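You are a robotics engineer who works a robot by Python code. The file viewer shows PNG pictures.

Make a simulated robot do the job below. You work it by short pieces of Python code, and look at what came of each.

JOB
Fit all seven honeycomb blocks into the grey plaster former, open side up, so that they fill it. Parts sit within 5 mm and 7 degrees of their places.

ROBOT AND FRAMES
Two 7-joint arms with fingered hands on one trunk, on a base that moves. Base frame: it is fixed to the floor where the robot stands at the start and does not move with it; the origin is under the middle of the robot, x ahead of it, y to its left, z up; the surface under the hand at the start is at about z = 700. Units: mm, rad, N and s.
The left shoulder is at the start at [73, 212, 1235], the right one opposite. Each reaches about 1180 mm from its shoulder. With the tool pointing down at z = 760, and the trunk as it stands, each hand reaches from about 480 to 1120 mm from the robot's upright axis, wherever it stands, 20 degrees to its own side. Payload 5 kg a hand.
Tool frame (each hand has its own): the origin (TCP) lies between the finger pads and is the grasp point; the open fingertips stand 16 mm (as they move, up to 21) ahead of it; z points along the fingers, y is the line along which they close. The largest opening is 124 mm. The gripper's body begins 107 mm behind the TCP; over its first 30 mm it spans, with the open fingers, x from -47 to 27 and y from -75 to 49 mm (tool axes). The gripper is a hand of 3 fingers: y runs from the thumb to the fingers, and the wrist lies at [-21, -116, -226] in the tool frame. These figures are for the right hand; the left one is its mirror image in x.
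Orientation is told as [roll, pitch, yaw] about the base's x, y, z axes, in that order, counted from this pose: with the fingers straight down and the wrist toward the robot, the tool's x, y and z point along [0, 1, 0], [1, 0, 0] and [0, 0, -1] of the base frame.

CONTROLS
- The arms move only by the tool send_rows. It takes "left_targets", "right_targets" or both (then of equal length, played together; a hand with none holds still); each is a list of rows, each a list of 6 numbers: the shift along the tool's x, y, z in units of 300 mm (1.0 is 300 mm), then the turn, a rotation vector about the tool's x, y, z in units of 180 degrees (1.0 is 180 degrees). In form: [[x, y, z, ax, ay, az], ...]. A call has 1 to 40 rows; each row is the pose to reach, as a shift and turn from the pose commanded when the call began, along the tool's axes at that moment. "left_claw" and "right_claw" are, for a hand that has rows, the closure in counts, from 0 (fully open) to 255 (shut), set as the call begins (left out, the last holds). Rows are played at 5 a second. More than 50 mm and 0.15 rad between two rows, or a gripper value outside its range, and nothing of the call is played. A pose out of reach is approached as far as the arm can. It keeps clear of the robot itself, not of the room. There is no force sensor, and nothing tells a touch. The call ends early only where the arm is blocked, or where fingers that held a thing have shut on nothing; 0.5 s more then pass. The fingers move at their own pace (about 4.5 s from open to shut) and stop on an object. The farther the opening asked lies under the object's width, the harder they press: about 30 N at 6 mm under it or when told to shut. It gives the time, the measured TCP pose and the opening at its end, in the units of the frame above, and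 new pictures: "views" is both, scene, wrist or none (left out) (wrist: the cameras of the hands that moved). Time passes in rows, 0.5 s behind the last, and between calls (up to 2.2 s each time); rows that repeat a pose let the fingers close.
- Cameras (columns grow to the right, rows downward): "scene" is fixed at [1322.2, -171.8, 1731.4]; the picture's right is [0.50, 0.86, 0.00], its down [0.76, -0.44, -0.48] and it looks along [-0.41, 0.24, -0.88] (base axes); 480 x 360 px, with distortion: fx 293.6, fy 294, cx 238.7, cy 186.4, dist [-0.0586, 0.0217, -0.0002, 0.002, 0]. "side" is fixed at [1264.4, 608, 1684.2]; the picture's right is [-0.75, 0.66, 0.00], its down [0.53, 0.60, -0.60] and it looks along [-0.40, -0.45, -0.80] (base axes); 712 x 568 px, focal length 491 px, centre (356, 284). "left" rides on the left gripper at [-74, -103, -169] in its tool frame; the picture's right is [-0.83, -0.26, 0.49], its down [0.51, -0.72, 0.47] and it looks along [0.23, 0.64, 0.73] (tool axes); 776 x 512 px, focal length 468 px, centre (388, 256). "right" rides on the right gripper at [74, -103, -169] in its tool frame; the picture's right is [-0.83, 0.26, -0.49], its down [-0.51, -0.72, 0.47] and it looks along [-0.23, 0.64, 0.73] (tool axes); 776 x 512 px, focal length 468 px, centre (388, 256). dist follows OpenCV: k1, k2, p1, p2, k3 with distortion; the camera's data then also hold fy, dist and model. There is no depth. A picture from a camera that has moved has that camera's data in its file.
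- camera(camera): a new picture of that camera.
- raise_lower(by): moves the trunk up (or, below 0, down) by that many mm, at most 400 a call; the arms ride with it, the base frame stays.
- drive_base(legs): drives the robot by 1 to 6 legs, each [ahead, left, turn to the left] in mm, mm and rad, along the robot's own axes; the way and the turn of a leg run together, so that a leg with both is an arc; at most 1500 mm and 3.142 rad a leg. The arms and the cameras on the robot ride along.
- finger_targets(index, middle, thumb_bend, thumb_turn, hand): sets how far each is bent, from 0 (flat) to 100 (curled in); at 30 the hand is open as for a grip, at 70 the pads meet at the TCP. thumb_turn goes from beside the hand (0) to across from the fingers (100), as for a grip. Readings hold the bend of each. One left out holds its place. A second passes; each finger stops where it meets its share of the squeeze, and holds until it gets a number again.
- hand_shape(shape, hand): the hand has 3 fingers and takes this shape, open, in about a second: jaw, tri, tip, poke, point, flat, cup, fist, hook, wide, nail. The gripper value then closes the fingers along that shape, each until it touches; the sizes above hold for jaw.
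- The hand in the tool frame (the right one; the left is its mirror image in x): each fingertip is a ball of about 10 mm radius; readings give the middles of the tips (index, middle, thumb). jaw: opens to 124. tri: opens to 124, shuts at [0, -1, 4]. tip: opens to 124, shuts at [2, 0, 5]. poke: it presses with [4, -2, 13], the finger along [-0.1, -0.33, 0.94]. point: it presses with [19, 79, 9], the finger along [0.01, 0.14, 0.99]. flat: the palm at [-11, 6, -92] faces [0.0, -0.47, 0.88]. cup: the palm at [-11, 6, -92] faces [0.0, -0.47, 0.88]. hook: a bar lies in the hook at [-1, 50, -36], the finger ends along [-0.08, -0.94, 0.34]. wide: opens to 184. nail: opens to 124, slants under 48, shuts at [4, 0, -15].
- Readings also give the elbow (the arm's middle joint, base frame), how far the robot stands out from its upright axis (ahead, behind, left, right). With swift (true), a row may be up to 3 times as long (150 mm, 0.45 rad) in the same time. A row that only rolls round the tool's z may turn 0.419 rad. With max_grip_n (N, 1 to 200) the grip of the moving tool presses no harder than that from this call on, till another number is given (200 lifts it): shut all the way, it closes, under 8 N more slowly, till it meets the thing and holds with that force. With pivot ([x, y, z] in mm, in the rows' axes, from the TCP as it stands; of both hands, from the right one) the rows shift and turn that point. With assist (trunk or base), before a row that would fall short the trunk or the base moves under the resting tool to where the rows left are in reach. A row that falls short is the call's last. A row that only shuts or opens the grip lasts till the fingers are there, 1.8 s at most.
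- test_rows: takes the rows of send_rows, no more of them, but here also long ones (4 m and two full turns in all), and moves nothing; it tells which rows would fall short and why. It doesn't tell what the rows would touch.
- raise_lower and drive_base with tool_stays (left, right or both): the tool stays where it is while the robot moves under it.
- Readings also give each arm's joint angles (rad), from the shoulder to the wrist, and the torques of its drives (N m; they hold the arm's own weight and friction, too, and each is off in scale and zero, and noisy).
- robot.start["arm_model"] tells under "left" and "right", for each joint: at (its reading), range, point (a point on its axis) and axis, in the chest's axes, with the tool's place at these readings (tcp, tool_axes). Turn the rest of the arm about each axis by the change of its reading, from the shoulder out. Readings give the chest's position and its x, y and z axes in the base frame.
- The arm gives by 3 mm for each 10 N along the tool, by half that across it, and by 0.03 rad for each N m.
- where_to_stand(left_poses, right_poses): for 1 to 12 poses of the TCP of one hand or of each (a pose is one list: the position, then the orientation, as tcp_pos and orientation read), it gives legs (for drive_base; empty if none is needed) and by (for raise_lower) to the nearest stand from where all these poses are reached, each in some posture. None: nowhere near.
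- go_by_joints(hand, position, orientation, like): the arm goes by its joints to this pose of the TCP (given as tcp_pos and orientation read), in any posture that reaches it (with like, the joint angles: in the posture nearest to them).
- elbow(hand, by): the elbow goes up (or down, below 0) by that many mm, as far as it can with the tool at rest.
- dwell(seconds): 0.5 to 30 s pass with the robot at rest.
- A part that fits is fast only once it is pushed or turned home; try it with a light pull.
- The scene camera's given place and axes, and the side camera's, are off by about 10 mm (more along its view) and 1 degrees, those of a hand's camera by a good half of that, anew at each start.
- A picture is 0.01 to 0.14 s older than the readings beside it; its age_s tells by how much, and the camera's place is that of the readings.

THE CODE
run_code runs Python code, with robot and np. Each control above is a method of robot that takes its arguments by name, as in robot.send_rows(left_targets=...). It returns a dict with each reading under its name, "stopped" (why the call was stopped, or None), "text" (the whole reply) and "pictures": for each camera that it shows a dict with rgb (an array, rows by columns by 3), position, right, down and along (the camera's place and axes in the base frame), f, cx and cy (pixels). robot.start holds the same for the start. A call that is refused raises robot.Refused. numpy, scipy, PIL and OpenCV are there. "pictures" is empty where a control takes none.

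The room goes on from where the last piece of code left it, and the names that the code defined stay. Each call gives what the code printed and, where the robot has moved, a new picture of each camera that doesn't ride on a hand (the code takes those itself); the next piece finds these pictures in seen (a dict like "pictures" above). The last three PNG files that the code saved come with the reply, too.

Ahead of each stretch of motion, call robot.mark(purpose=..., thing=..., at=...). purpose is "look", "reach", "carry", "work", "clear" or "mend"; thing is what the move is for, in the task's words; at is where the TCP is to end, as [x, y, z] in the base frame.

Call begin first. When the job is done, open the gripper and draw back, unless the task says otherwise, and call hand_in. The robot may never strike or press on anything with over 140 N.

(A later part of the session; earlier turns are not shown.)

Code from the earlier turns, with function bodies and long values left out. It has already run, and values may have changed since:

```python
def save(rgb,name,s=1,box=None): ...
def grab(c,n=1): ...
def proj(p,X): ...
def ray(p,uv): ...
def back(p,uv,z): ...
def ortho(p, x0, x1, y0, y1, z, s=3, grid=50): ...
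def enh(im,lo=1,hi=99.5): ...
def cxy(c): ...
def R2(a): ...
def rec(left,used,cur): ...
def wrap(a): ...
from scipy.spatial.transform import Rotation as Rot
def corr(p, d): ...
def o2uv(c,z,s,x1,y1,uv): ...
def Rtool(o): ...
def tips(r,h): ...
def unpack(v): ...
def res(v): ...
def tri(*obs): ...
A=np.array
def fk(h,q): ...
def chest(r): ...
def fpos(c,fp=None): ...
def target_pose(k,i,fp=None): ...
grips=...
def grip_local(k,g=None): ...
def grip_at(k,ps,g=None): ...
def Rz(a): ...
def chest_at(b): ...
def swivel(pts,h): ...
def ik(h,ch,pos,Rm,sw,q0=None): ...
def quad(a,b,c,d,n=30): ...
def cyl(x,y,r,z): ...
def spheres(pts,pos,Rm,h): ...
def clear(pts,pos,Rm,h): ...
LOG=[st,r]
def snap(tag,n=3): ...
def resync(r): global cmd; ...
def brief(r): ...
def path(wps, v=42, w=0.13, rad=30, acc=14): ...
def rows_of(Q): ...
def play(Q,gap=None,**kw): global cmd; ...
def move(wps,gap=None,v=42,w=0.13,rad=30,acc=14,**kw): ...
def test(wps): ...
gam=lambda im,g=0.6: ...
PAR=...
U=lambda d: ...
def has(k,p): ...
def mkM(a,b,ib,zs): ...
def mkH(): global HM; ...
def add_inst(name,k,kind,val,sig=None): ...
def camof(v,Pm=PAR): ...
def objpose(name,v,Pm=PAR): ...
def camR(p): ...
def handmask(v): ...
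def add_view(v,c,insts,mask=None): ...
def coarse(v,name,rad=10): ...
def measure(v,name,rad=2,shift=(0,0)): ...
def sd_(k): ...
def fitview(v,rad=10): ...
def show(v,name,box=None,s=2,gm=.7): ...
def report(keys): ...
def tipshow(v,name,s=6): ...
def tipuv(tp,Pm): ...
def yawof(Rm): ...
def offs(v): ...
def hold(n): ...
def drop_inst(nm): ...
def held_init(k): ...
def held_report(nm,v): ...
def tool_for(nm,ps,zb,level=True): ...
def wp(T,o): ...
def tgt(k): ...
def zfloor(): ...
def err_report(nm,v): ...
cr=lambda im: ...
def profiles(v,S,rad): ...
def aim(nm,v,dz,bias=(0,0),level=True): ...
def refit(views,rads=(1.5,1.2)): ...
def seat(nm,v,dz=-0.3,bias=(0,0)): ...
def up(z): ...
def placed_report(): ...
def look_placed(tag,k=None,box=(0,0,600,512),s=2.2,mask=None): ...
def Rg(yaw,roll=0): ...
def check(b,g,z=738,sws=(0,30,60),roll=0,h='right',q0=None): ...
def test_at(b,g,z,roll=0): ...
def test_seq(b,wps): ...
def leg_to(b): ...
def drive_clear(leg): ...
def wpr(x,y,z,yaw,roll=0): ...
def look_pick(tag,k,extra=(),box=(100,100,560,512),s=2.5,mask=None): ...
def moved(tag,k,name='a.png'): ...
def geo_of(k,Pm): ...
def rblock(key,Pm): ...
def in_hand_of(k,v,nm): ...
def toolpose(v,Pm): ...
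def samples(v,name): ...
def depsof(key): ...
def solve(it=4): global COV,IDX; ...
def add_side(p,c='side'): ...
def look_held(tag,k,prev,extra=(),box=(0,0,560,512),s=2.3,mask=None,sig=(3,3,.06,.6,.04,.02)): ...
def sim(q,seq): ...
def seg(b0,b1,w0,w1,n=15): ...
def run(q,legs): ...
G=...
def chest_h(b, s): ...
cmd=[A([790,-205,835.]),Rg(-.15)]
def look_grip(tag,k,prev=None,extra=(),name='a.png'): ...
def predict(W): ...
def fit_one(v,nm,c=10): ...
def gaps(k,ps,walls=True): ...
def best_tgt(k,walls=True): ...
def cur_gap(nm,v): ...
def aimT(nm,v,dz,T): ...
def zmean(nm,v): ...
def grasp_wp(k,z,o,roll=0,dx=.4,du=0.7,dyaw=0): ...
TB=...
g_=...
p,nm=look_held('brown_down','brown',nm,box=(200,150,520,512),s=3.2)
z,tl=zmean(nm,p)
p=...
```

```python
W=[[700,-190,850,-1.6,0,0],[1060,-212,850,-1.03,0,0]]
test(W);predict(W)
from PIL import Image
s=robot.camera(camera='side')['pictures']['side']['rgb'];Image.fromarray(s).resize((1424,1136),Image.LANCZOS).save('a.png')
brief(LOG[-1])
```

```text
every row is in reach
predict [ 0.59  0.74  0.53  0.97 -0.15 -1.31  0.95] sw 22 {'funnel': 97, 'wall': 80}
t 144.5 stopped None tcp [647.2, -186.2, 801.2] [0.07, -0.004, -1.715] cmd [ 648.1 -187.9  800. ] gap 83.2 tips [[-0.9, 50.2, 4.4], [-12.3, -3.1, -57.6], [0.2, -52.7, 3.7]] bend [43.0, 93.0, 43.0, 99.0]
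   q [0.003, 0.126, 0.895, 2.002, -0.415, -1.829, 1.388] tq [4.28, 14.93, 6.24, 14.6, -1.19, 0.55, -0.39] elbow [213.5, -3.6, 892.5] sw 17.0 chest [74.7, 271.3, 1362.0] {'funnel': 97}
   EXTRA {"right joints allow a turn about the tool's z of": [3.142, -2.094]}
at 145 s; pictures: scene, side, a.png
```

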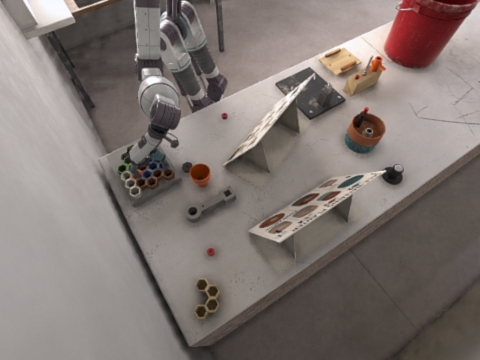

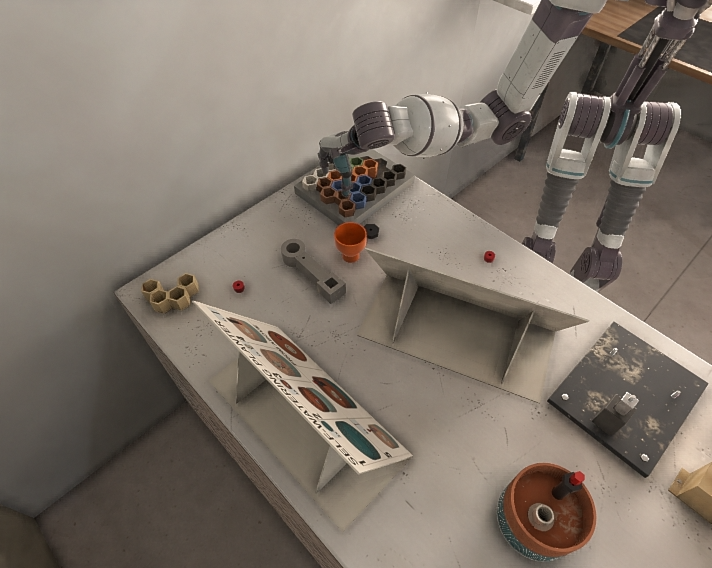

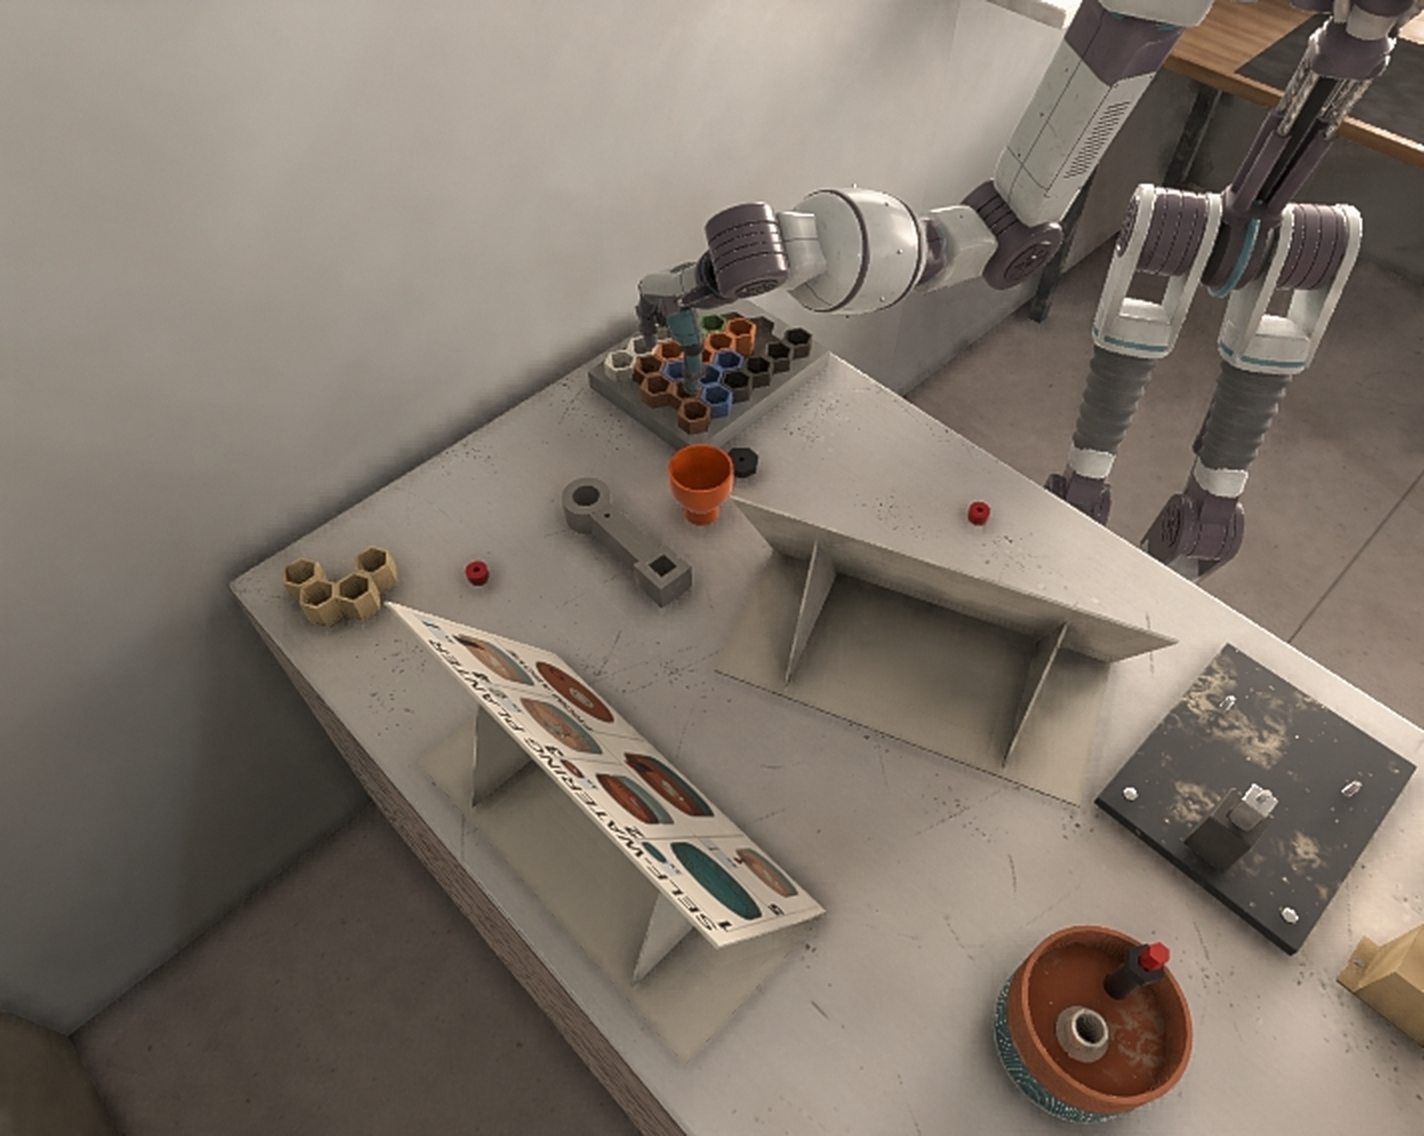

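```python
robot.mark(purpose='reach',thing='yellow honeycomb block',at=[1159,-215,737])
r=move([[720,-192,850,-1.58,0,0],[1060,-212,850,-1.03,0,0]],gap=45,rad=50,acc=10)
k='yellow';o=A([-.5,1.5,1.5,0,0,0])
W=[grasp_wp(k,820,o,0,.5,-1.1),grasp_wp(k,737,o,0,.5,-1.1)]
Q=path(W);print(robot.test_rows(right_targets=[[float(x) for x in rw] for rw in rows_of(Q)])['text'])
ch=chest(r)
for dzc in (-100,-115,-130):
    seq=[((ch[0]+[0,0,dzc*f],ch[1]),cmd[0],cmd[1]) for f in np.linspace(0,1,10)]
    c2=(ch[0]+[0,0,dzc],ch[1])
    Q=path(W);seq+=[(c2,q[:3],Rtool([q[4],q[5],q[3]])) for q in Q]
    o_=sim(r['right_joint angles'],seq);c={}
    for x in o_:
        for kk,v in clear(x[1],x[2],x[3],'right').items(): c[kk]=min(v,c.get(kk,999))
    print(dzc,o_[-1][0].round(2),c,np.degrees(swivel(o_[-1][1],'right')))
print([j['range'] for j in robot.start['arm_model']['right']['joints']] if 'joints' in robot.start['arm_model']['right'] else robot.start['arm_model']['right'])
```

```text
t 147.8 stopped None tcp [1059.2, -210.0, 851.5] [0.001, 0.0, -1.033] cmd [1060. -212.  850.] gap 44.6 tips [[1.2, 32.7, 4.9], [-11.6, -4.2, -55.6], [-0.3, -33.9, 4.9]] bend [55.0, 93.0, 56.0, 100.0]
   q [0.597, 0.73, 0.538, 0.976, -0.162, -1.314, 0.944] tq [26.11, 33.64, 7.03, 15.9, -0.79, 0.94, -0.29] elbow [543.7, -59.8, 1050.9] sw 21.0 chest [74.9, 271.5, 1361.7] {'wall': 82}
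   EXTRA {"right joints allow a turn about the tool's z of": [0.698, -1.745]}
right hand would fall short: row 4, 5, 6, 7 (row 4: the arm is stretched; short by 27.0 mm and 0.0 rad; the last pose is in reach with the trunk moved by -100.0 mm; with assist the robot looks for a place from which the rows are in reach)
right fingertips at the last pose, as now bent (base frame): [[1175.0, -240.0, 732.0], [1146.0, -216.0, 793.0], [1141.0, -185.0, 733.0]]
-100 [ 1.78  0.89 -0.1  -0.68 -0.49 -0.49  1.12] {'wall': 71, 'card2': 104} -173.55342369510376
-115 [ 1.31  0.87  0.1  -0.01 -0.28 -0.85  1.02] {'wall': 71, 'card2': 104} -164.16199769420845
-130 [ 1.1   0.85  0.26  0.3  -0.26 -1.02  0.97] {'wall': 71, 'card2': 104, 'funnel': 107} 15.581382661517198
{'at': [1.01543, 0.20508, 0.02269, 2.00905, 0.21764, -1.89403, 0.07016], 'range': [[-1.15192, 2.96706], [-0.40143, 2.56563], [-2.56563, 2.56563], [0.03491, 2.51327], [-2.86234, 2.86234], [-2.00713, 2.00713], [-3.00197, 3.00197]], 'point': [[20.0, -128.0, 0.0], [20.0, -211.7, 0.0], [139.4, -241.0, -74.1], [436.8, -310.0, -216.4], [488.9, -307.5, -80.2], [525.1, -287.6, 217.2], [574.8, -287.6, 193.5]], 'axis': [[0.0, -1.0, 0.0], [-0.5273, 0.0, -0.8497], [0.8319, -0.2036, -0.5162], [-0.1849, -0.9788, 0.0881], [0.1208, 0.0663, 0.9905], [0.0301, -0.9976, 0.0631], [0.9025, 0.0, -0.4308]], 'slides': [False, False, False, False, False, False, False], 'tcp': [731.9, -266.3, 70.6], 'tool_axes': [[0.0001, 1.0, 0.0001], [0.8871, -0.0001, 0.4615], [0.4615, 0.0001, -0.8871]]}
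at 148 s; pictures: scene, side
```

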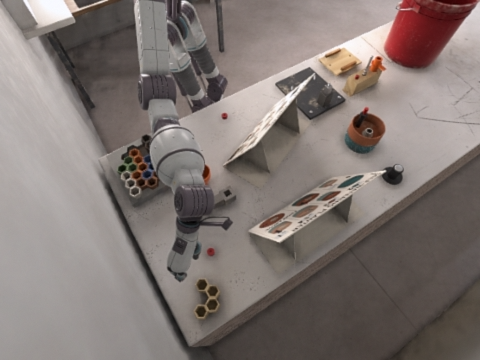

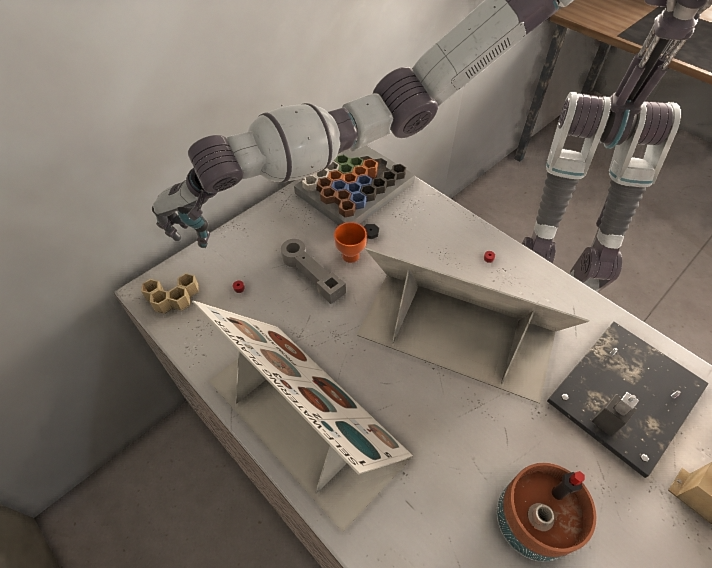

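```python
last=None
for r_ in LOG:
    if 'chest position' in r_:
        c=chest(r_);key=tuple((c[0]/8).round())
        if key!=last: print(r_['t'],c[0],c[1][:,2].round(3),{k:v for k,v in r_.items() if 'base' in k})
        last=key
q=A(r['right_joint angles'])
for q4 in (0.03,.1,.2,.3,.4,.5,.6,.7,.8,1.):
    q[3]=q4;pts=fk('right',q)[2];print(q4,np.linalg.norm(pts[5]-pts[1]).round(1),end='; ')
print()
for dzc in (-130,-140,-150,-160):
    seq=[((ch[0]+[0,0,dzc*f],ch[1]),cmd[0],cmd[1]) for f in np.linspace(0,1,10)]
    c2=(ch[0]+[0,0,dzc],ch[1])
    Q=path(W);seq+=[(c2,q[:3],Rtool([q[4],q[5],q[3]])) for q in Q]
    o_=sim(r['right_joint angles'],seq);c={}
    for x in o_:
        for kk,v in clear(x[1],x[2],x[3],'right').items(): c[kk]=min(v,c.get(kk,999))
    print(dzc,o_[-1][0].round(2),c,np.degrees(swivel(o_[-1][1],'right')))
    ptsL=c2[0]+fk('left',r['left_joint angles'])[2]@c2[1].T
    print('   left',clear(ptsL,A(r['left_tcp_pos'])+[0,0,dzc],Rtool(r['left_orientation']),'left'),ptsL[3].round())
print(r['text'])
```

```text
0.0 [  54.2    0.6 1243.9] [0.462 0.    0.887] {}
5.2 [-123.4  264.3 1361. ] [ 0.214 -0.     0.977] {}
6.1 [-124.8  263.  1361.5] [ 0.213 -0.     0.977] {}
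28.9 [ -14.6  650.8 1361.1] [0.132 0.168 0.977] {}
35.0 [  72.8  806.9 1361.2] [0.132 0.168 0.977] {}
53.8 [ -64.4  369.4 1362. ] [ 0.213 -0.001  0.977] {}
110.2 [  73.8  269.8 1361.7] [0.17  0.129 0.977] {}
0.03 921.0; 0.1 922.5; 0.2 922.7; 0.3 920.5; 0.4 916.0; 0.5 909.3; 0.6 900.3; 0.7 889.0; 0.8 875.5; 1.0 842.0; 
-130 [ 1.1   0.85  0.26  0.3  -0.26 -1.02  0.97] {'wall': 71, 'card2': 104, 'funnel': 107} 15.581382661517198
   left {} [-63. 769. 868.]
-140 [ 1.17  0.86  0.18  0.24 -0.24 -1.    0.98] {'wall': 71, 'card2': 104} 17.687070146071907
   left {} [-63. 769. 858.]
-150 [ 1.2   0.86  0.22  0.22 -0.29 -0.99  0.98] {'wall': 71, 'card2': 104} 14.00747508577662
   left {} [-63. 769. 848.]
-160 [ 1.28  0.87  0.19  0.13 -0.33 -0.95  0.99] {'wall': 71, 'card2': 104} -168.55441590177682
   left {} [-63. 769. 838.]
t: 147.8
left_tcp_pos: [366.6, 898.2, 1063.1]
left_orientation: [-0.005, -0.002, 0.652]
left_finger_gap: 123.8
left_shape: jaw
left_bend: [30.0, 30.0, 30.0, 97.0]
left_fingertips: [[-9.2, 71.3, 4.2], [16.1, 72.0, 5.2], [-0.1, -72.4, 1.8]]
left_joint angles: [0.571, 0.597, -0.047, 2.154, 0.564, -1.747, 0.356]
left_joint torques: [27.33, 15.86, 10.39, 9.95, -0.12, 1.25, 0.01]
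left_elbow: [-64.7, 768.2, 996.1]
right_tcp_pos: [1059.2, -210.0, 851.5]
right_orientation: [0.001, 0.0, -1.033]
right_finger_gap: 44.6
right_shape: tip
right_bend: [55.0, 93.0, 56.0, 100.0]
right_fingertips: [[1.2, 32.7, 4.9], [-11.6, -4.2, -55.6], [-0.3, -33.9, 4.9]]
right_joint angles: [0.597, 0.73, 0.538, 0.976, -0.162, -1.314, 0.944]
right_joint torques: [26.11, 33.64, 7.03, 15.9, -0.79, 0.94, -0.29]
right_elbow: [543.7, -59.8, 1050.9]
right joints allow a turn about the tool's z of: [0.698, -1.745]
trunk travel left (down, up): [-540.0, 24.0]
robot x, y, heading: [68.0, 266.6, 0.65]
stands out: [714.0, 260.0, 569.0, 1043.0]
chest position: [74.9, 271.5, 1361.7]
chest axes: [[0.7774, 0.5915, -0.2137], [-0.6055, 0.7958, 0.0], [0.17, 0.1294, 0.9769]]
at 148 s; pictures: none, as the robot has not moved
```

```python
def chest_at(by):
    f=-by/110.
    x=8.6+(54.2-8.6)*f;z=1361.7+(1243.9-1361.7)*f;tl=np.arcsin(.2137)+(np.arcsin(.462)-np.arcsin(.2137))*f
    Rb=Rz(.65);return (A([68,266.6,0])+Rb@A([x,0,z]),Rb@Rot.from_rotvec([0,tl,0]).as_matrix())
print(chest_at(0),ch)
TP=grip_at('yellow',tgt('yellow'));print(TP)
def seqW(c2,W,start=None):
    global cmd
    sv=cmd
    if start is not None: cmd=[A(start[:3],float),Rtool([start[4],start[5],start[3]])]
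    Q=path(W);cmd=sv
    return [(c2,q[:3],Rtool([q[4],q[5],q[3]])) for q in Q]
def summ(o_):
    c={}
    for x in o_:
        for kk,v in clear(x[1],x[2],x[3],'right').items(): c[kk]=min(v,c.get(kk,999))
    return (o_[-1][0].round(2),c,int(np.degrees(swivel(o_[-1][1],'right'))),o_[-1][1][3].round())
for by in (-100,-110,-120,-135):
    seq=[(chest_at(by*f),cmd[0],cmd[1]) for f in np.linspace(0,1,10)]
    c2=chest_at(by)
    o_=sim(r['right_joint angles'],seq+seqW(c2,W));print(by,summ(o_))
    W2=[[1150,-214,815,-1.03,0,0],[1000,-200,820,-.7,0,0],[TP[0],TP[1],815,TP[2],0,0],[TP[0],TP[1],749,TP[2],0,0]]
    o2=sim(o_[-1][0],seqW(c2,W2,W[-1]));print('   carry',summ(o2))
    o2=sim(o_[-1][0],seqW(c2,W2[:2],W[-1]));pw=W2[1]
    o3=sim(o2[-1][0],[(chest_at(by*f),A(pw[:3],float),Rtool([0,0,pw[3]])) for f in np.linspace(1,0,10)]+seqW(chest_at(0),W2[2:],pw));print('   carry raised',summ(o3))
```

```text
(array([  74.846,  271.805, 1361.7  ]), array([[ 0.778, -0.605,  0.17 ],
       [ 0.591,  0.796,  0.129],
       [-0.214,  0.   ,  0.977]])) (array([  74.9,  271.5, 1361.7]), array([[ 0.777, -0.606,  0.17 ],
       [ 0.592,  0.796,  0.129],
       [-0.214,  0.   ,  0.977]]))
[ 480.866 -200.054    0.601]
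-100 (array([ 1.23,  0.86,  0.28,  0.37, -0.19, -1.02,  0.97]), {'wall': 71, 'card2': 104}, 19, array([ 663.,  -11., 1053.]))
   carry (array([-0.44,  0.03,  1.28,  2.09,  1.38, -1.31, -0.95]), {'card2': 103, 'wall': 48, 'table': 70}, 62, array([ -14., -121.,  941.]))
   carry raised (array([-0.79,  0.16,  0.95,  1.94,  1.37, -0.93, -0.96]), {'wall': 47, 'table': 94}, 77, array([ -23., -200., 1088.]))
-110 (array([ 1.2 ,  0.86,  0.3 ,  0.46, -0.16, -1.07,  0.96]), {'wall': 71, 'card2': 104}, 21, array([ 657.,  -17., 1030.]))
   carry (array([-0.4 ,  0.02,  1.32,  2.11,  1.38, -1.35, -0.95]), {'card2': 103, 'wall': 48, 'table': 59}, 59, array([  -8., -112.,  923.]))
   carry raised (array([-0.78,  0.15,  0.95,  1.94,  1.37, -0.94, -0.96]), {'wall': 48, 'table': 85}, 76, array([ -23., -197., 1085.]))
-120 (array([ 1.18,  0.87,  0.32,  0.53, -0.14, -1.12,  0.95]), {'wall': 71, 'card2': 104}, 22, array([ 653.,  -21., 1011.]))
   carry (array([-0.35,  0.01,  1.36,  2.12,  1.38, -1.4 , -0.95]), {'card2': 103, 'wall': 48, 'table': 49}, 57, array([  -2., -104.,  904.]))
   carry raised (array([-0.77,  0.15,  0.96,  1.94,  1.37, -0.95, -0.97]), {'wall': 48, 'table': 77}, 76, array([ -23., -195., 1082.]))
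-135 (array([ 1.17,  0.87,  0.33,  0.62, -0.1 , -1.17,  0.94]), {'wall': 71, 'table': 104, 'card2': 104}, 24, array([650., -28., 987.]))
   carry (array([-0.28,  0.01,  1.42,  2.13,  1.38, -1.47, -0.94]), {'card2': 103, 'wall': 48, 'table': 33, 'funnel': 109}, 54, array([  9., -93., 877.]))
   carry raised (array([-0.76,  0.14,  0.97,  1.94,  1.36, -0.96, -0.97]), {'funnel': 109, 'wall': 48, 'table': 64}, 75, array([ -23., -191., 1078.]))
at 148 s; pictures: none, as the robot has not moved
```

```python
robot.mark(purpose='reach',thing='yellow honeycomb block',at=[1159,-215,737])
r=robot.raise_lower(by=-115,tool_stays='right');LOG.append(r);brief(r);print(r['left_tcp_pos'],r['left_orientation'])
if r['stopped'] is None and np.linalg.norm(A(r['right_tcp_pos'])-cmd[0])<6:
    W=[grasp_wp(k,820,o,0,.5,-1.1),grasp_wp(k,766,o,0,.5,-1.1)]
    if test(W+[grasp_wp(k,735,o,0,.5,-1.1)]) and predict(W)>30:
        r=move(W,rad=40,acc=10)
        p=look_pick('yp1',k)
```

```text
t 150.1 stopped None tcp [1061.0, -209.4, 851.3] [0.002, -0.002, -1.032] cmd [1060. -212.  850.] gap 44.6 tips [[0.6, 31.6, 4.9], [-11.6, -4.2, -55.6], [-0.3, -33.9, 4.9]] bend [55.0, 93.0, 56.0, 100.0]
   q [0.737, 0.824, 0.613, 1.262, -0.028, -1.564, 0.88] tq [22.11, 36.23, 9.14, 13.91, -0.77, 1.02, -0.31] elbow [559.1, -83.2, 935.5] sw 27.0 chest [115.7, 302.0, 1239.2] {'wall': 82}
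[367.0, 898.0, 948.1] [0.002, 0.002, 0.651]
every row is in reach
predict [ 1.14  0.87  0.33  0.61 -0.11 -1.18  0.94] sw 23 {'wall': 71, 'card2': 104}
t 152.0 stopped None tcp [1159.3, -213.5, 766.1] [0.001, -0.002, -1.032] cmd [1158.5 -215.5  764.5] gap 44.7 tips [[0.6, 31.6, 4.9], [-11.6, -4.2, -55.6], [-0.3, -33.9, 4.9]] bend [55.0, 93.0, 56.0, 100.0]
   q [1.126, 0.866, 0.347, 0.632, -0.124, -1.187, 0.934] tq [29.16, 31.26, 5.94, 15.38, -0.66, 0.94, -0.25] elbow [648.8, -25.6, 1008.0] sw 23.0 chest [115.8, 302.0, 1239.2] {'card2': 103, 'wall': 73}
   EXTRA {"right joints allow a turn about the tool's z of": [0.349, -1.222]}
  coarse yp1 yellow [-1.5 -1.5] 52
o:yellow [1177.778 -245.839    1.585] +- [0.214 0.269 0.001]
offs [-0.839  2.276  1.705  0.    -0.001  0.   ]
at 152 s; pictures: scene, side, a.png
```

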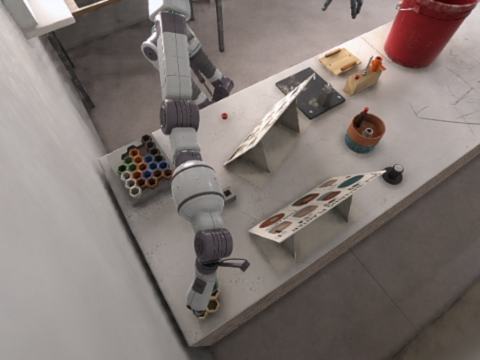

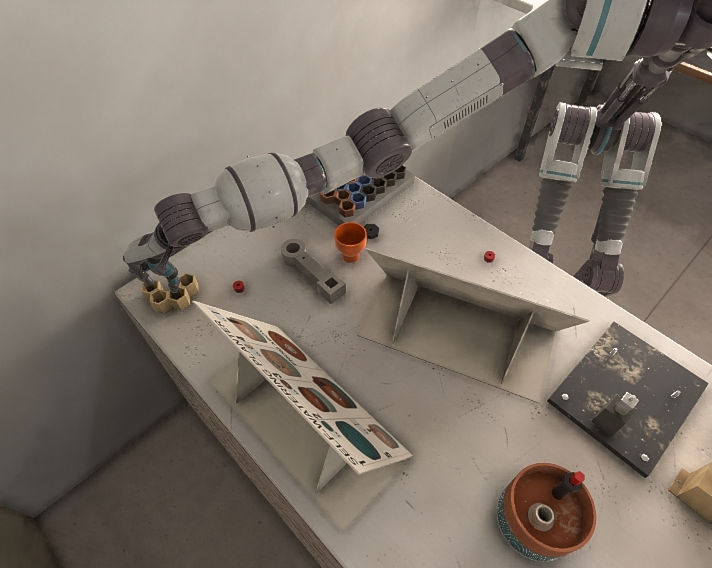

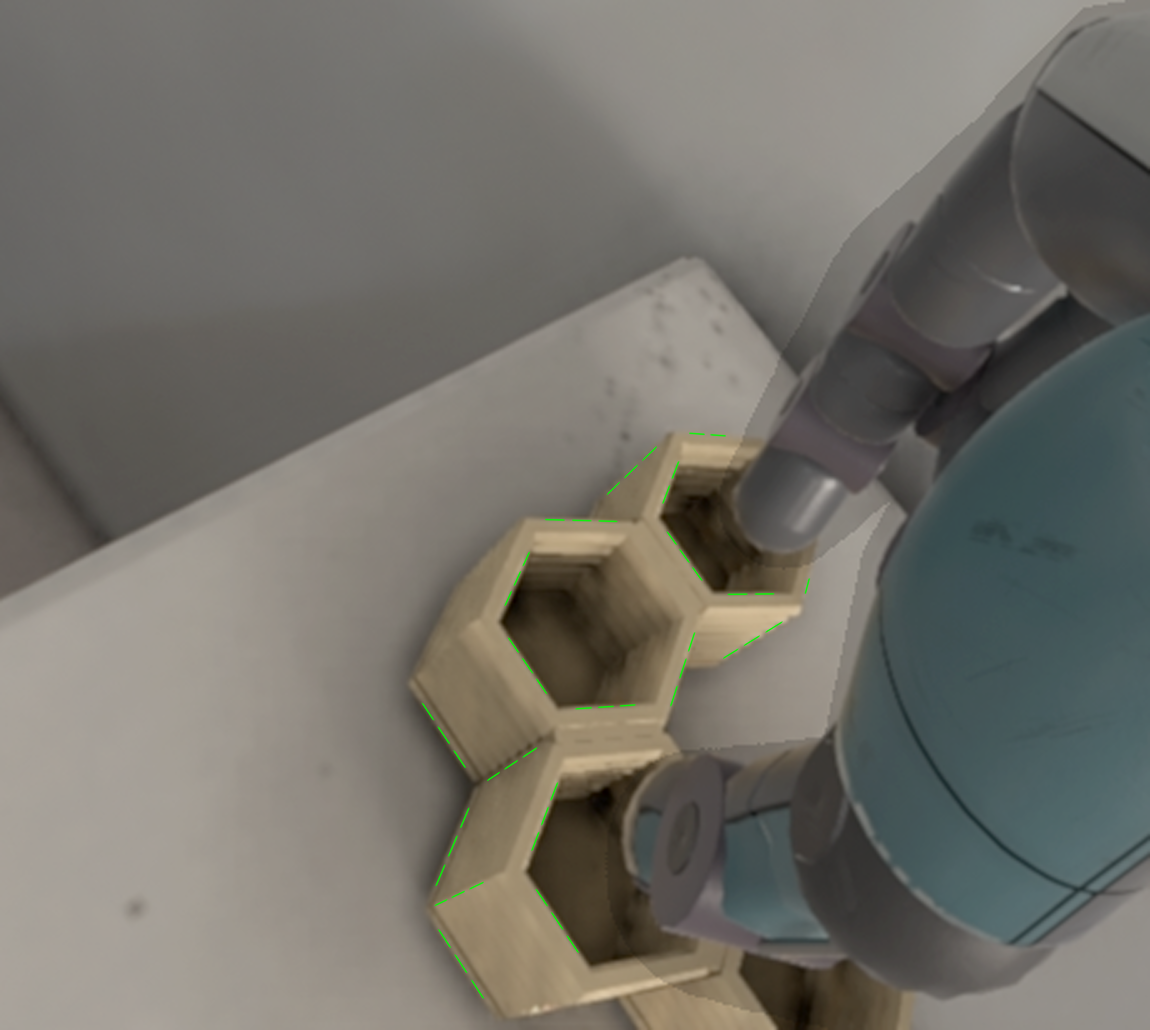

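```python
o=offs(p)
r=move([grasp_wp(k,751,o,0,.5,-0.8),grasp_wp(k,737,o,0,.5,-0.8)],v=10,acc=4,rad=4)
d=moved('ym1',k)
if np.abs(d[:2]).max()<1.5 and abs(d[2])<.03:
    r=play(hold(2),gap=0,max_grip_n=20)
    p,nm=look_grip('yg1',k,name='b.png')
```

```text
t 153.3 stopped None tcp [1158.6, -213.8, 736.9] [0.002, -0.002, -1.032] cmd [1159.1 -216.5  735.3] gap 44.7 tips [[0.6, 31.6, 4.9], [-11.6, -4.2, -55.6], [-0.3, -33.9, 4.9]] bend [55.0, 93.0, 56.0, 100.0]
   q [1.159, 0.86, 0.326, 0.534, -0.143, -1.11, 0.955] tq [29.82, 29.72, 5.24, 14.59, -0.67, 0.89, -0.28] elbow [652.7, -20.8, 1010.8] sw 22.0 chest [115.8, 301.9, 1239.3] {'card2': 107, 'wall': 73}
   EXTRA {"right joints allow a turn about the tool's z of": [0.175, -1.047]}
0.81 0.81 best [ 0.084 -0.789  0.001]
moved [ 0.084 -0.789  0.001]
t 154.8 stopped None tcp [1158.4, -213.8, 736.5] [0.002, -0.002, -1.032] cmd [1159.1 -216.5  735.3] gap 34.5 tips [[1.5, 26.5, 5.1], [-11.6, -4.0, -65.9], [-0.7, -28.2, 3.0]] bend [58.0, 98.0, 59.0, 100.0]
   q [1.155, 0.859, 0.328, 0.538, -0.143, -1.11, 0.956] tq [29.65, 30.94, 5.51, 15.91, -0.7, 0.91, -0.36] elbow [654.7, -17.2, 1011.7] sw 22.0 chest [115.8, 301.9, 1239.2] {'card2': 107, 'wall': 73}
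   EXTRA {"right joints allow a turn about the tool's z of": [0.175, -1.047]}
0.75 0.75 0.75 0.36 0.45 0.75 0.75 0.75 0.75 0.75 0.75 best [-0.71   1.485  0.027  0.135 -0.    -0.001]
yg1_h delta [ 0.123  1.489  0.026 -0.634 -0.003  0.002] tilt deg [-0.01  0.04]
  bottoms [[1178.7, -244.5, 700.0], [1177.0, -202.5, 700.0], [1139.7, -183.0, 699.9], [1104.3, -205.5, 699.9]]
at 155 s; pictures: scene, side, a.png, b.png
```

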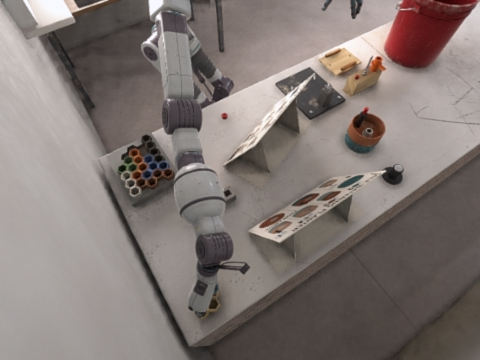

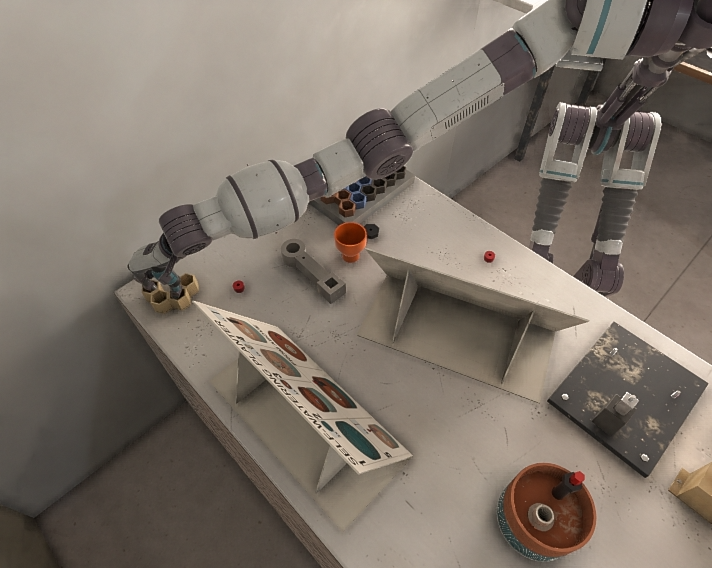

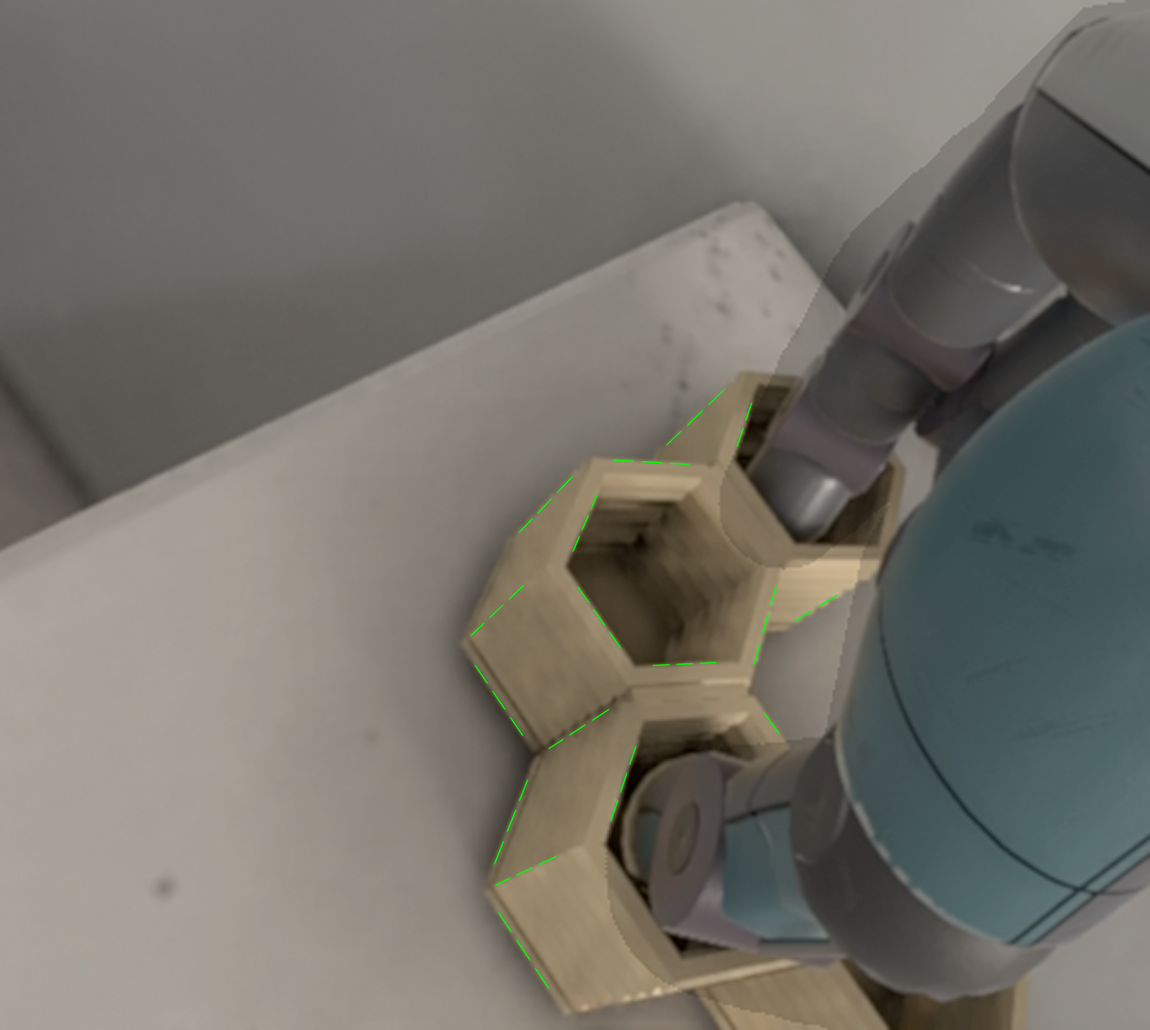

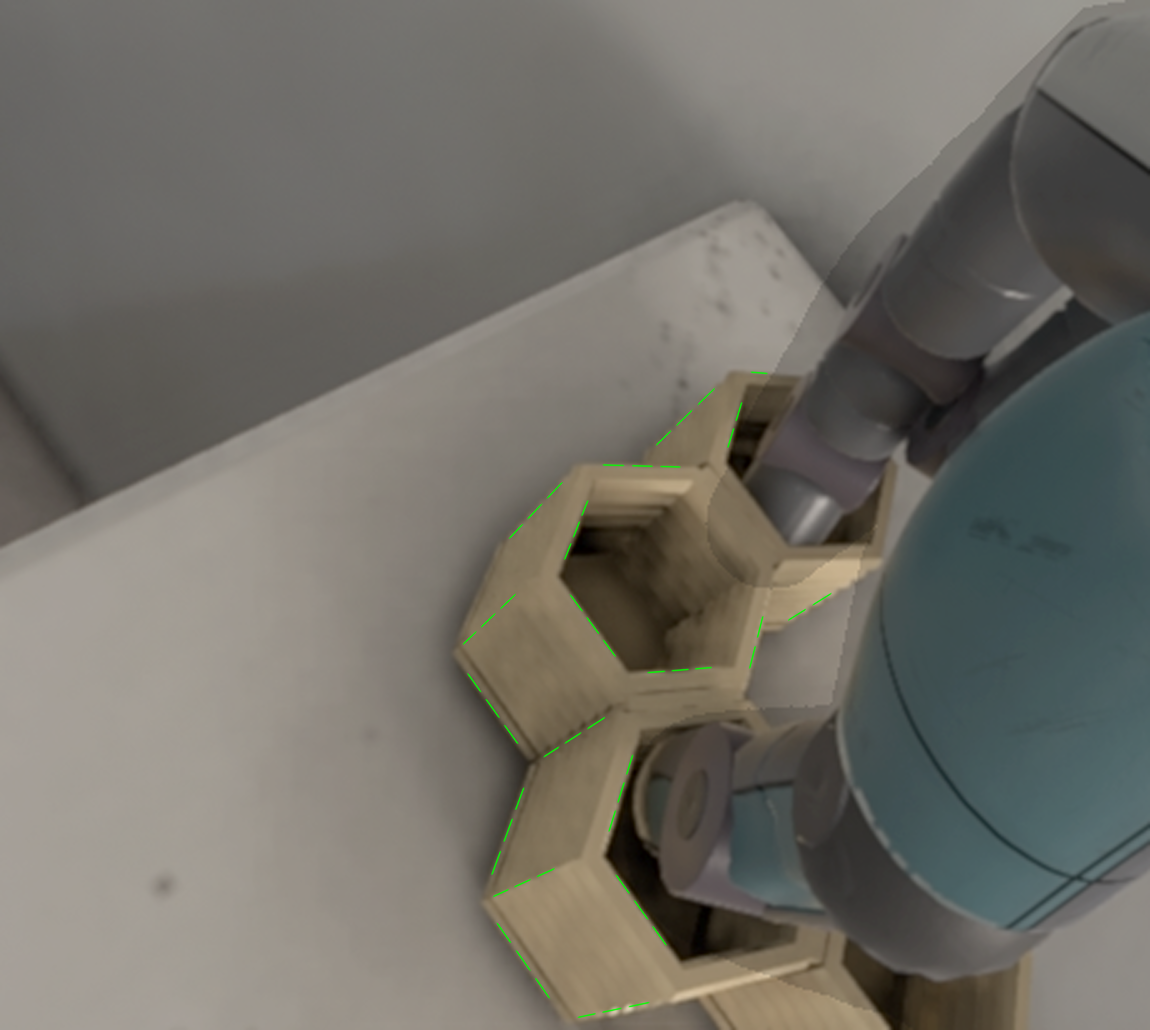

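```python
o=A([-.5,1.3,1.3,0,0,0])
w1=wp(tool_for(nm,tgt(k),zfloor()+48),o);w0=list(w1);w0[2]=818
W=[up(818),[1000,-200,822,-.7,0,0],w0,w1];print(w1)
ok=test(W);c=predict(W)
if ok and c>30:
    robot.mark(purpose='carry',thing='yellow honeycomb block',at=[float(w1[0]),float(w1[1]),749])
    r=move(W,v=38,acc=7,rad=30,w=.11)
    p,nm=look_held('yh1',k,nm)
    TB=best_tgt(k);cur_gap(nm,p)
```

```text
[np.float64(481.5697266713975), np.float64(-201.91135111886456), np.float64(795.6738282426053), np.float64(0.5751014269820163), np.float64(0.0030763834029758352), np.float64(-0.0020979339305668976)]
every row is in reach
predict [-0.4   0.03  1.41  2.17  1.42 -1.42 -0.87] sw 57 {'card2': 104, 'wall': 47, 'table': 53}
t 160.3 stopped None tcp [480.8, -201.3, 797.7] [0.004, 0.001, 0.576] cmd [ 481.6 -201.9  795.7] gap 32.9 tips [[1.1, 24.5, 5.6], [-11.9, -2.5, -71.4], [2.0, -27.1, 4.0]] bend [59.0, 100.0, 59.0, 100.0]
   q [-0.339, 0.021, 1.447, 2.171, 1.393, -1.494, -0.876] tq [-20.93, 9.64, 14.59, 10.97, 1.14, 0.79, -0.25] elbow [8.2, -101.8, 904.4] sw 54.0 chest [115.8, 301.8, 1239.3] {'wall': 48}
   EXTRA {"right joints allow a turn about the tool's z of": [0.524, -2.967]}
0.49 0.77 0.77 0.77 0.77 0.77 0.77 0.77 0.41 0.42 0.4 best [-0.934 -0.204 -0.036  0.626  0.029 -0.008]
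   former [-1.  -0.5] 15   black@brown_done [-0.5  1. ] 41   blue@brown_done [0. 0.] 5
change in hand [-0.778 -0.307 -0.036  0.236  0.03  -0.008] sd [0.129 0.121 0.001 0.216 0.002 0.002] offs [-0.561  0.644  1.338  0.001  0.004  0.001]
yh1_h cell errors [[-0.99, -0.27, 48.4], [-1.08, 1.18, 48.92], [-2.39, 1.85, 48.08], [-3.63, 1.06, 46.71]] yaw deg -1.99 tilt [ 0.78 -1.71]
  med {'yh1_h': 0.58, 'former': 0.18, 'black@brown_done': 0.75, 'blue@brown_done': 0.93}
best [ 0.269  0.081 -0.   ] min gap 0.91
gap now (blocks, all) (np.float64(0.84), np.float64(-2.93))
at 160 s; pictures: scene, side, a.png
```

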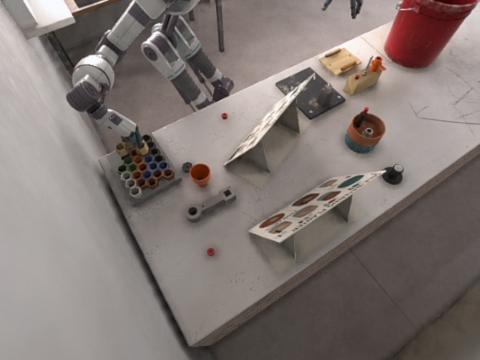

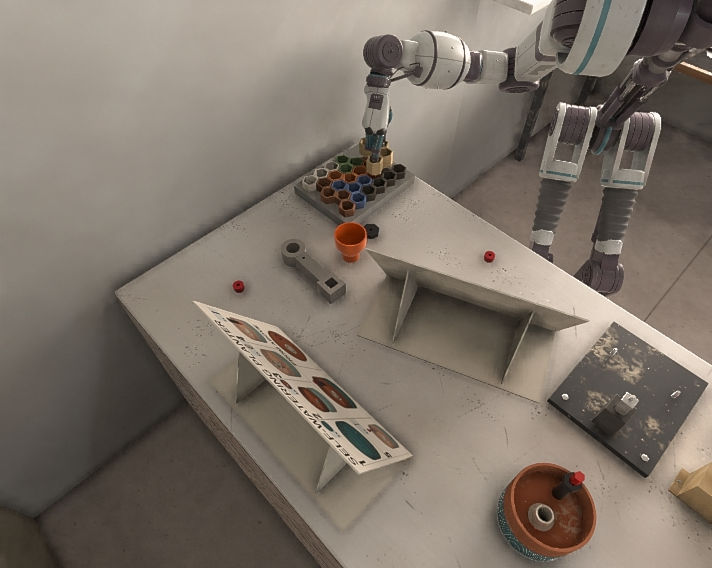

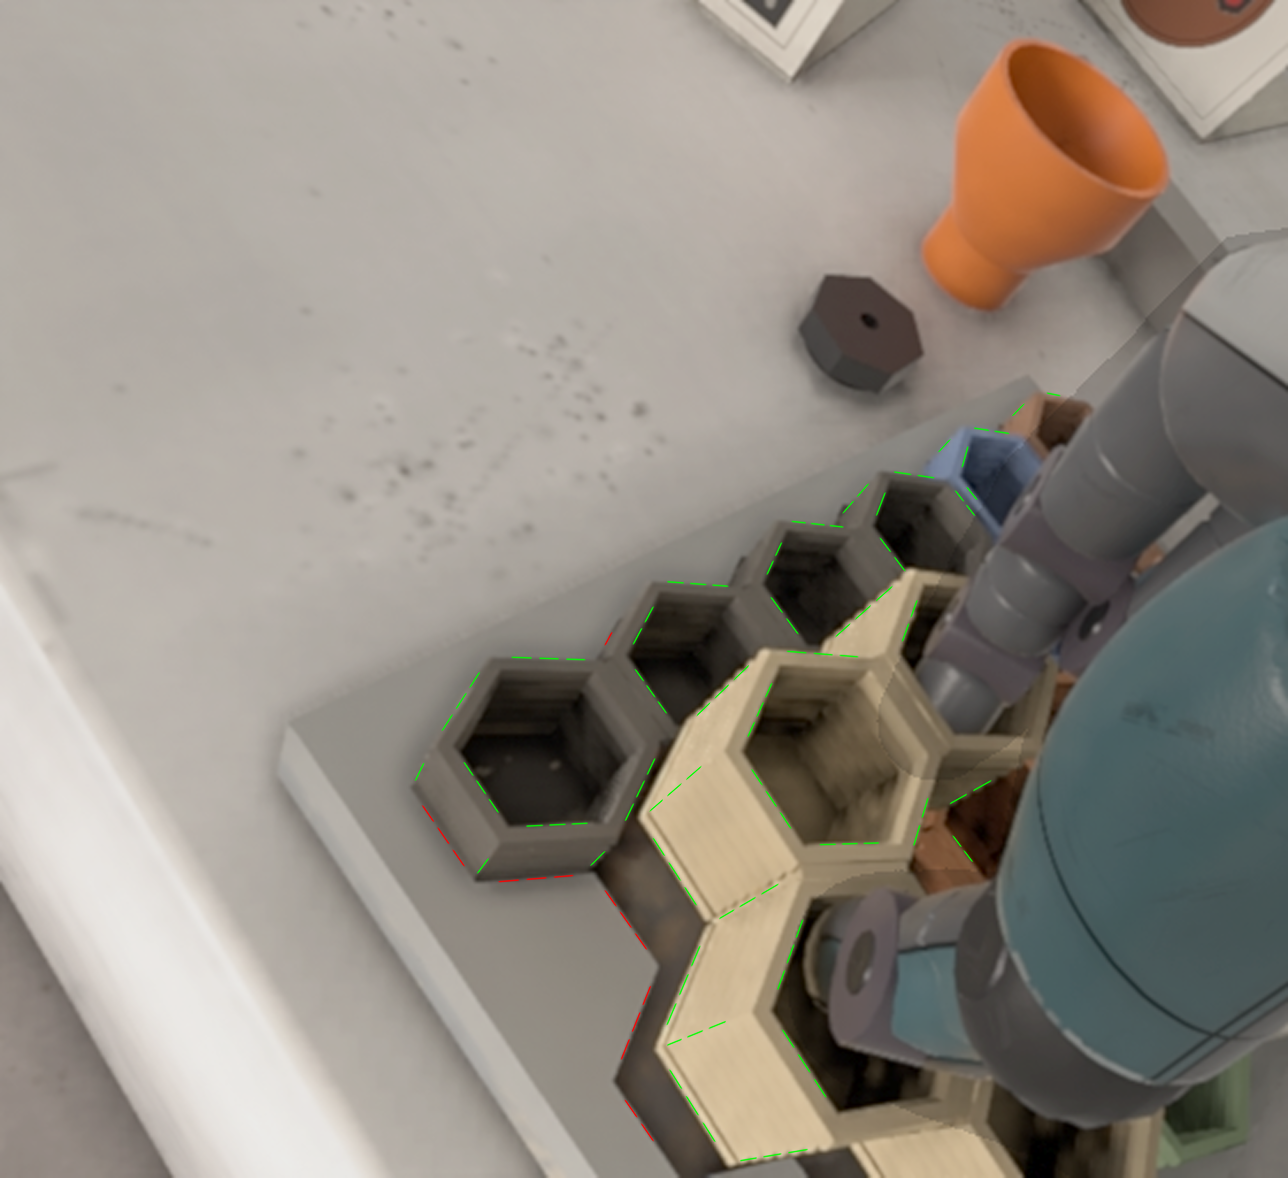

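```python
w=aimT(nm,p,42.5,TB);print(w)
if predict([w])>30:
    r=move([w],v=3,acc=2,w=.03)
    p,nm=look_held('yh2',k,nm)
    TB=best_tgt(k);cur_gap(nm,p)
```

```text
[np.float64(483.0493734458567), np.float64(-201.45772939386347), np.float64(789.9975238166403), np.float64(0.6094242712704103), np.float64(-0.029390194945865977), np.float64(0.0028030512496111104)]
predict [-0.34  0.02  1.43  2.17  1.38 -1.48 -0.93] sw 53 {'wall': 49}
t 161.3 stopped None tcp [482.7, -201.3, 791.0] [-0.026, 0.001, 0.607] cmd [ 483.  -201.5  790. ] gap 32.9 tips [[1.1, 24.5, 5.6], [-11.9, -2.5, -71.4], [0.3, -28.3, 3.7]] bend [59.0, 100.0, 59.0, 100.0]
   q [-0.337, 0.016, 1.433, 2.171, 1.381, -1.482, -0.922] tq [-19.26, 8.65, 14.48, 10.75, 1.17, 1.0, -0.31] elbow [9.1, -101.0, 903.1] sw 54.0 chest [115.8, 301.9, 1239.3] {'wall': 52}
   EXTRA {"right joints allow a turn about the tool's z of": [0.524, -2.967]}
0.77 0.77 0.35 0.46 0.41 0.77 0.77 0.77 0.77 0.77 0.77 best [-0.072  0.29   0.02   0.263 -0.002  0.   ]
   former [0.5 1. ] 16   black@brown_done [0.5 1. ] 44   blue@brown_done [0. 0.] 4
change in hand [-0.05   0.271  0.019  0.219 -0.002 -0.   ] sd [0.12  0.115 0.001 0.189 0.002 0.002] offs [-0.25   0.941  0.628  0.005  0.001 -0.002]
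yh2_h cell errors [[0.6, 0.6, 42.09], [0.65, -0.06, 41.93], [1.26, -0.34, 41.77], [1.81, 0.04, 41.77]] yaw deg 0.91 tilt [-0.2  -0.14]
  med {'yh2_h': 0.47, 'former': 0.24, 'black@brown_done': 0.74, 'blue@brown_done': 0.33}
best [ 0.268  0.054 -0.001] min gap 0.9
gap now (blocks, all) (np.float64(0.16), np.float64(-0.2))
at 161 s; pictures: scene, side, a.png
```

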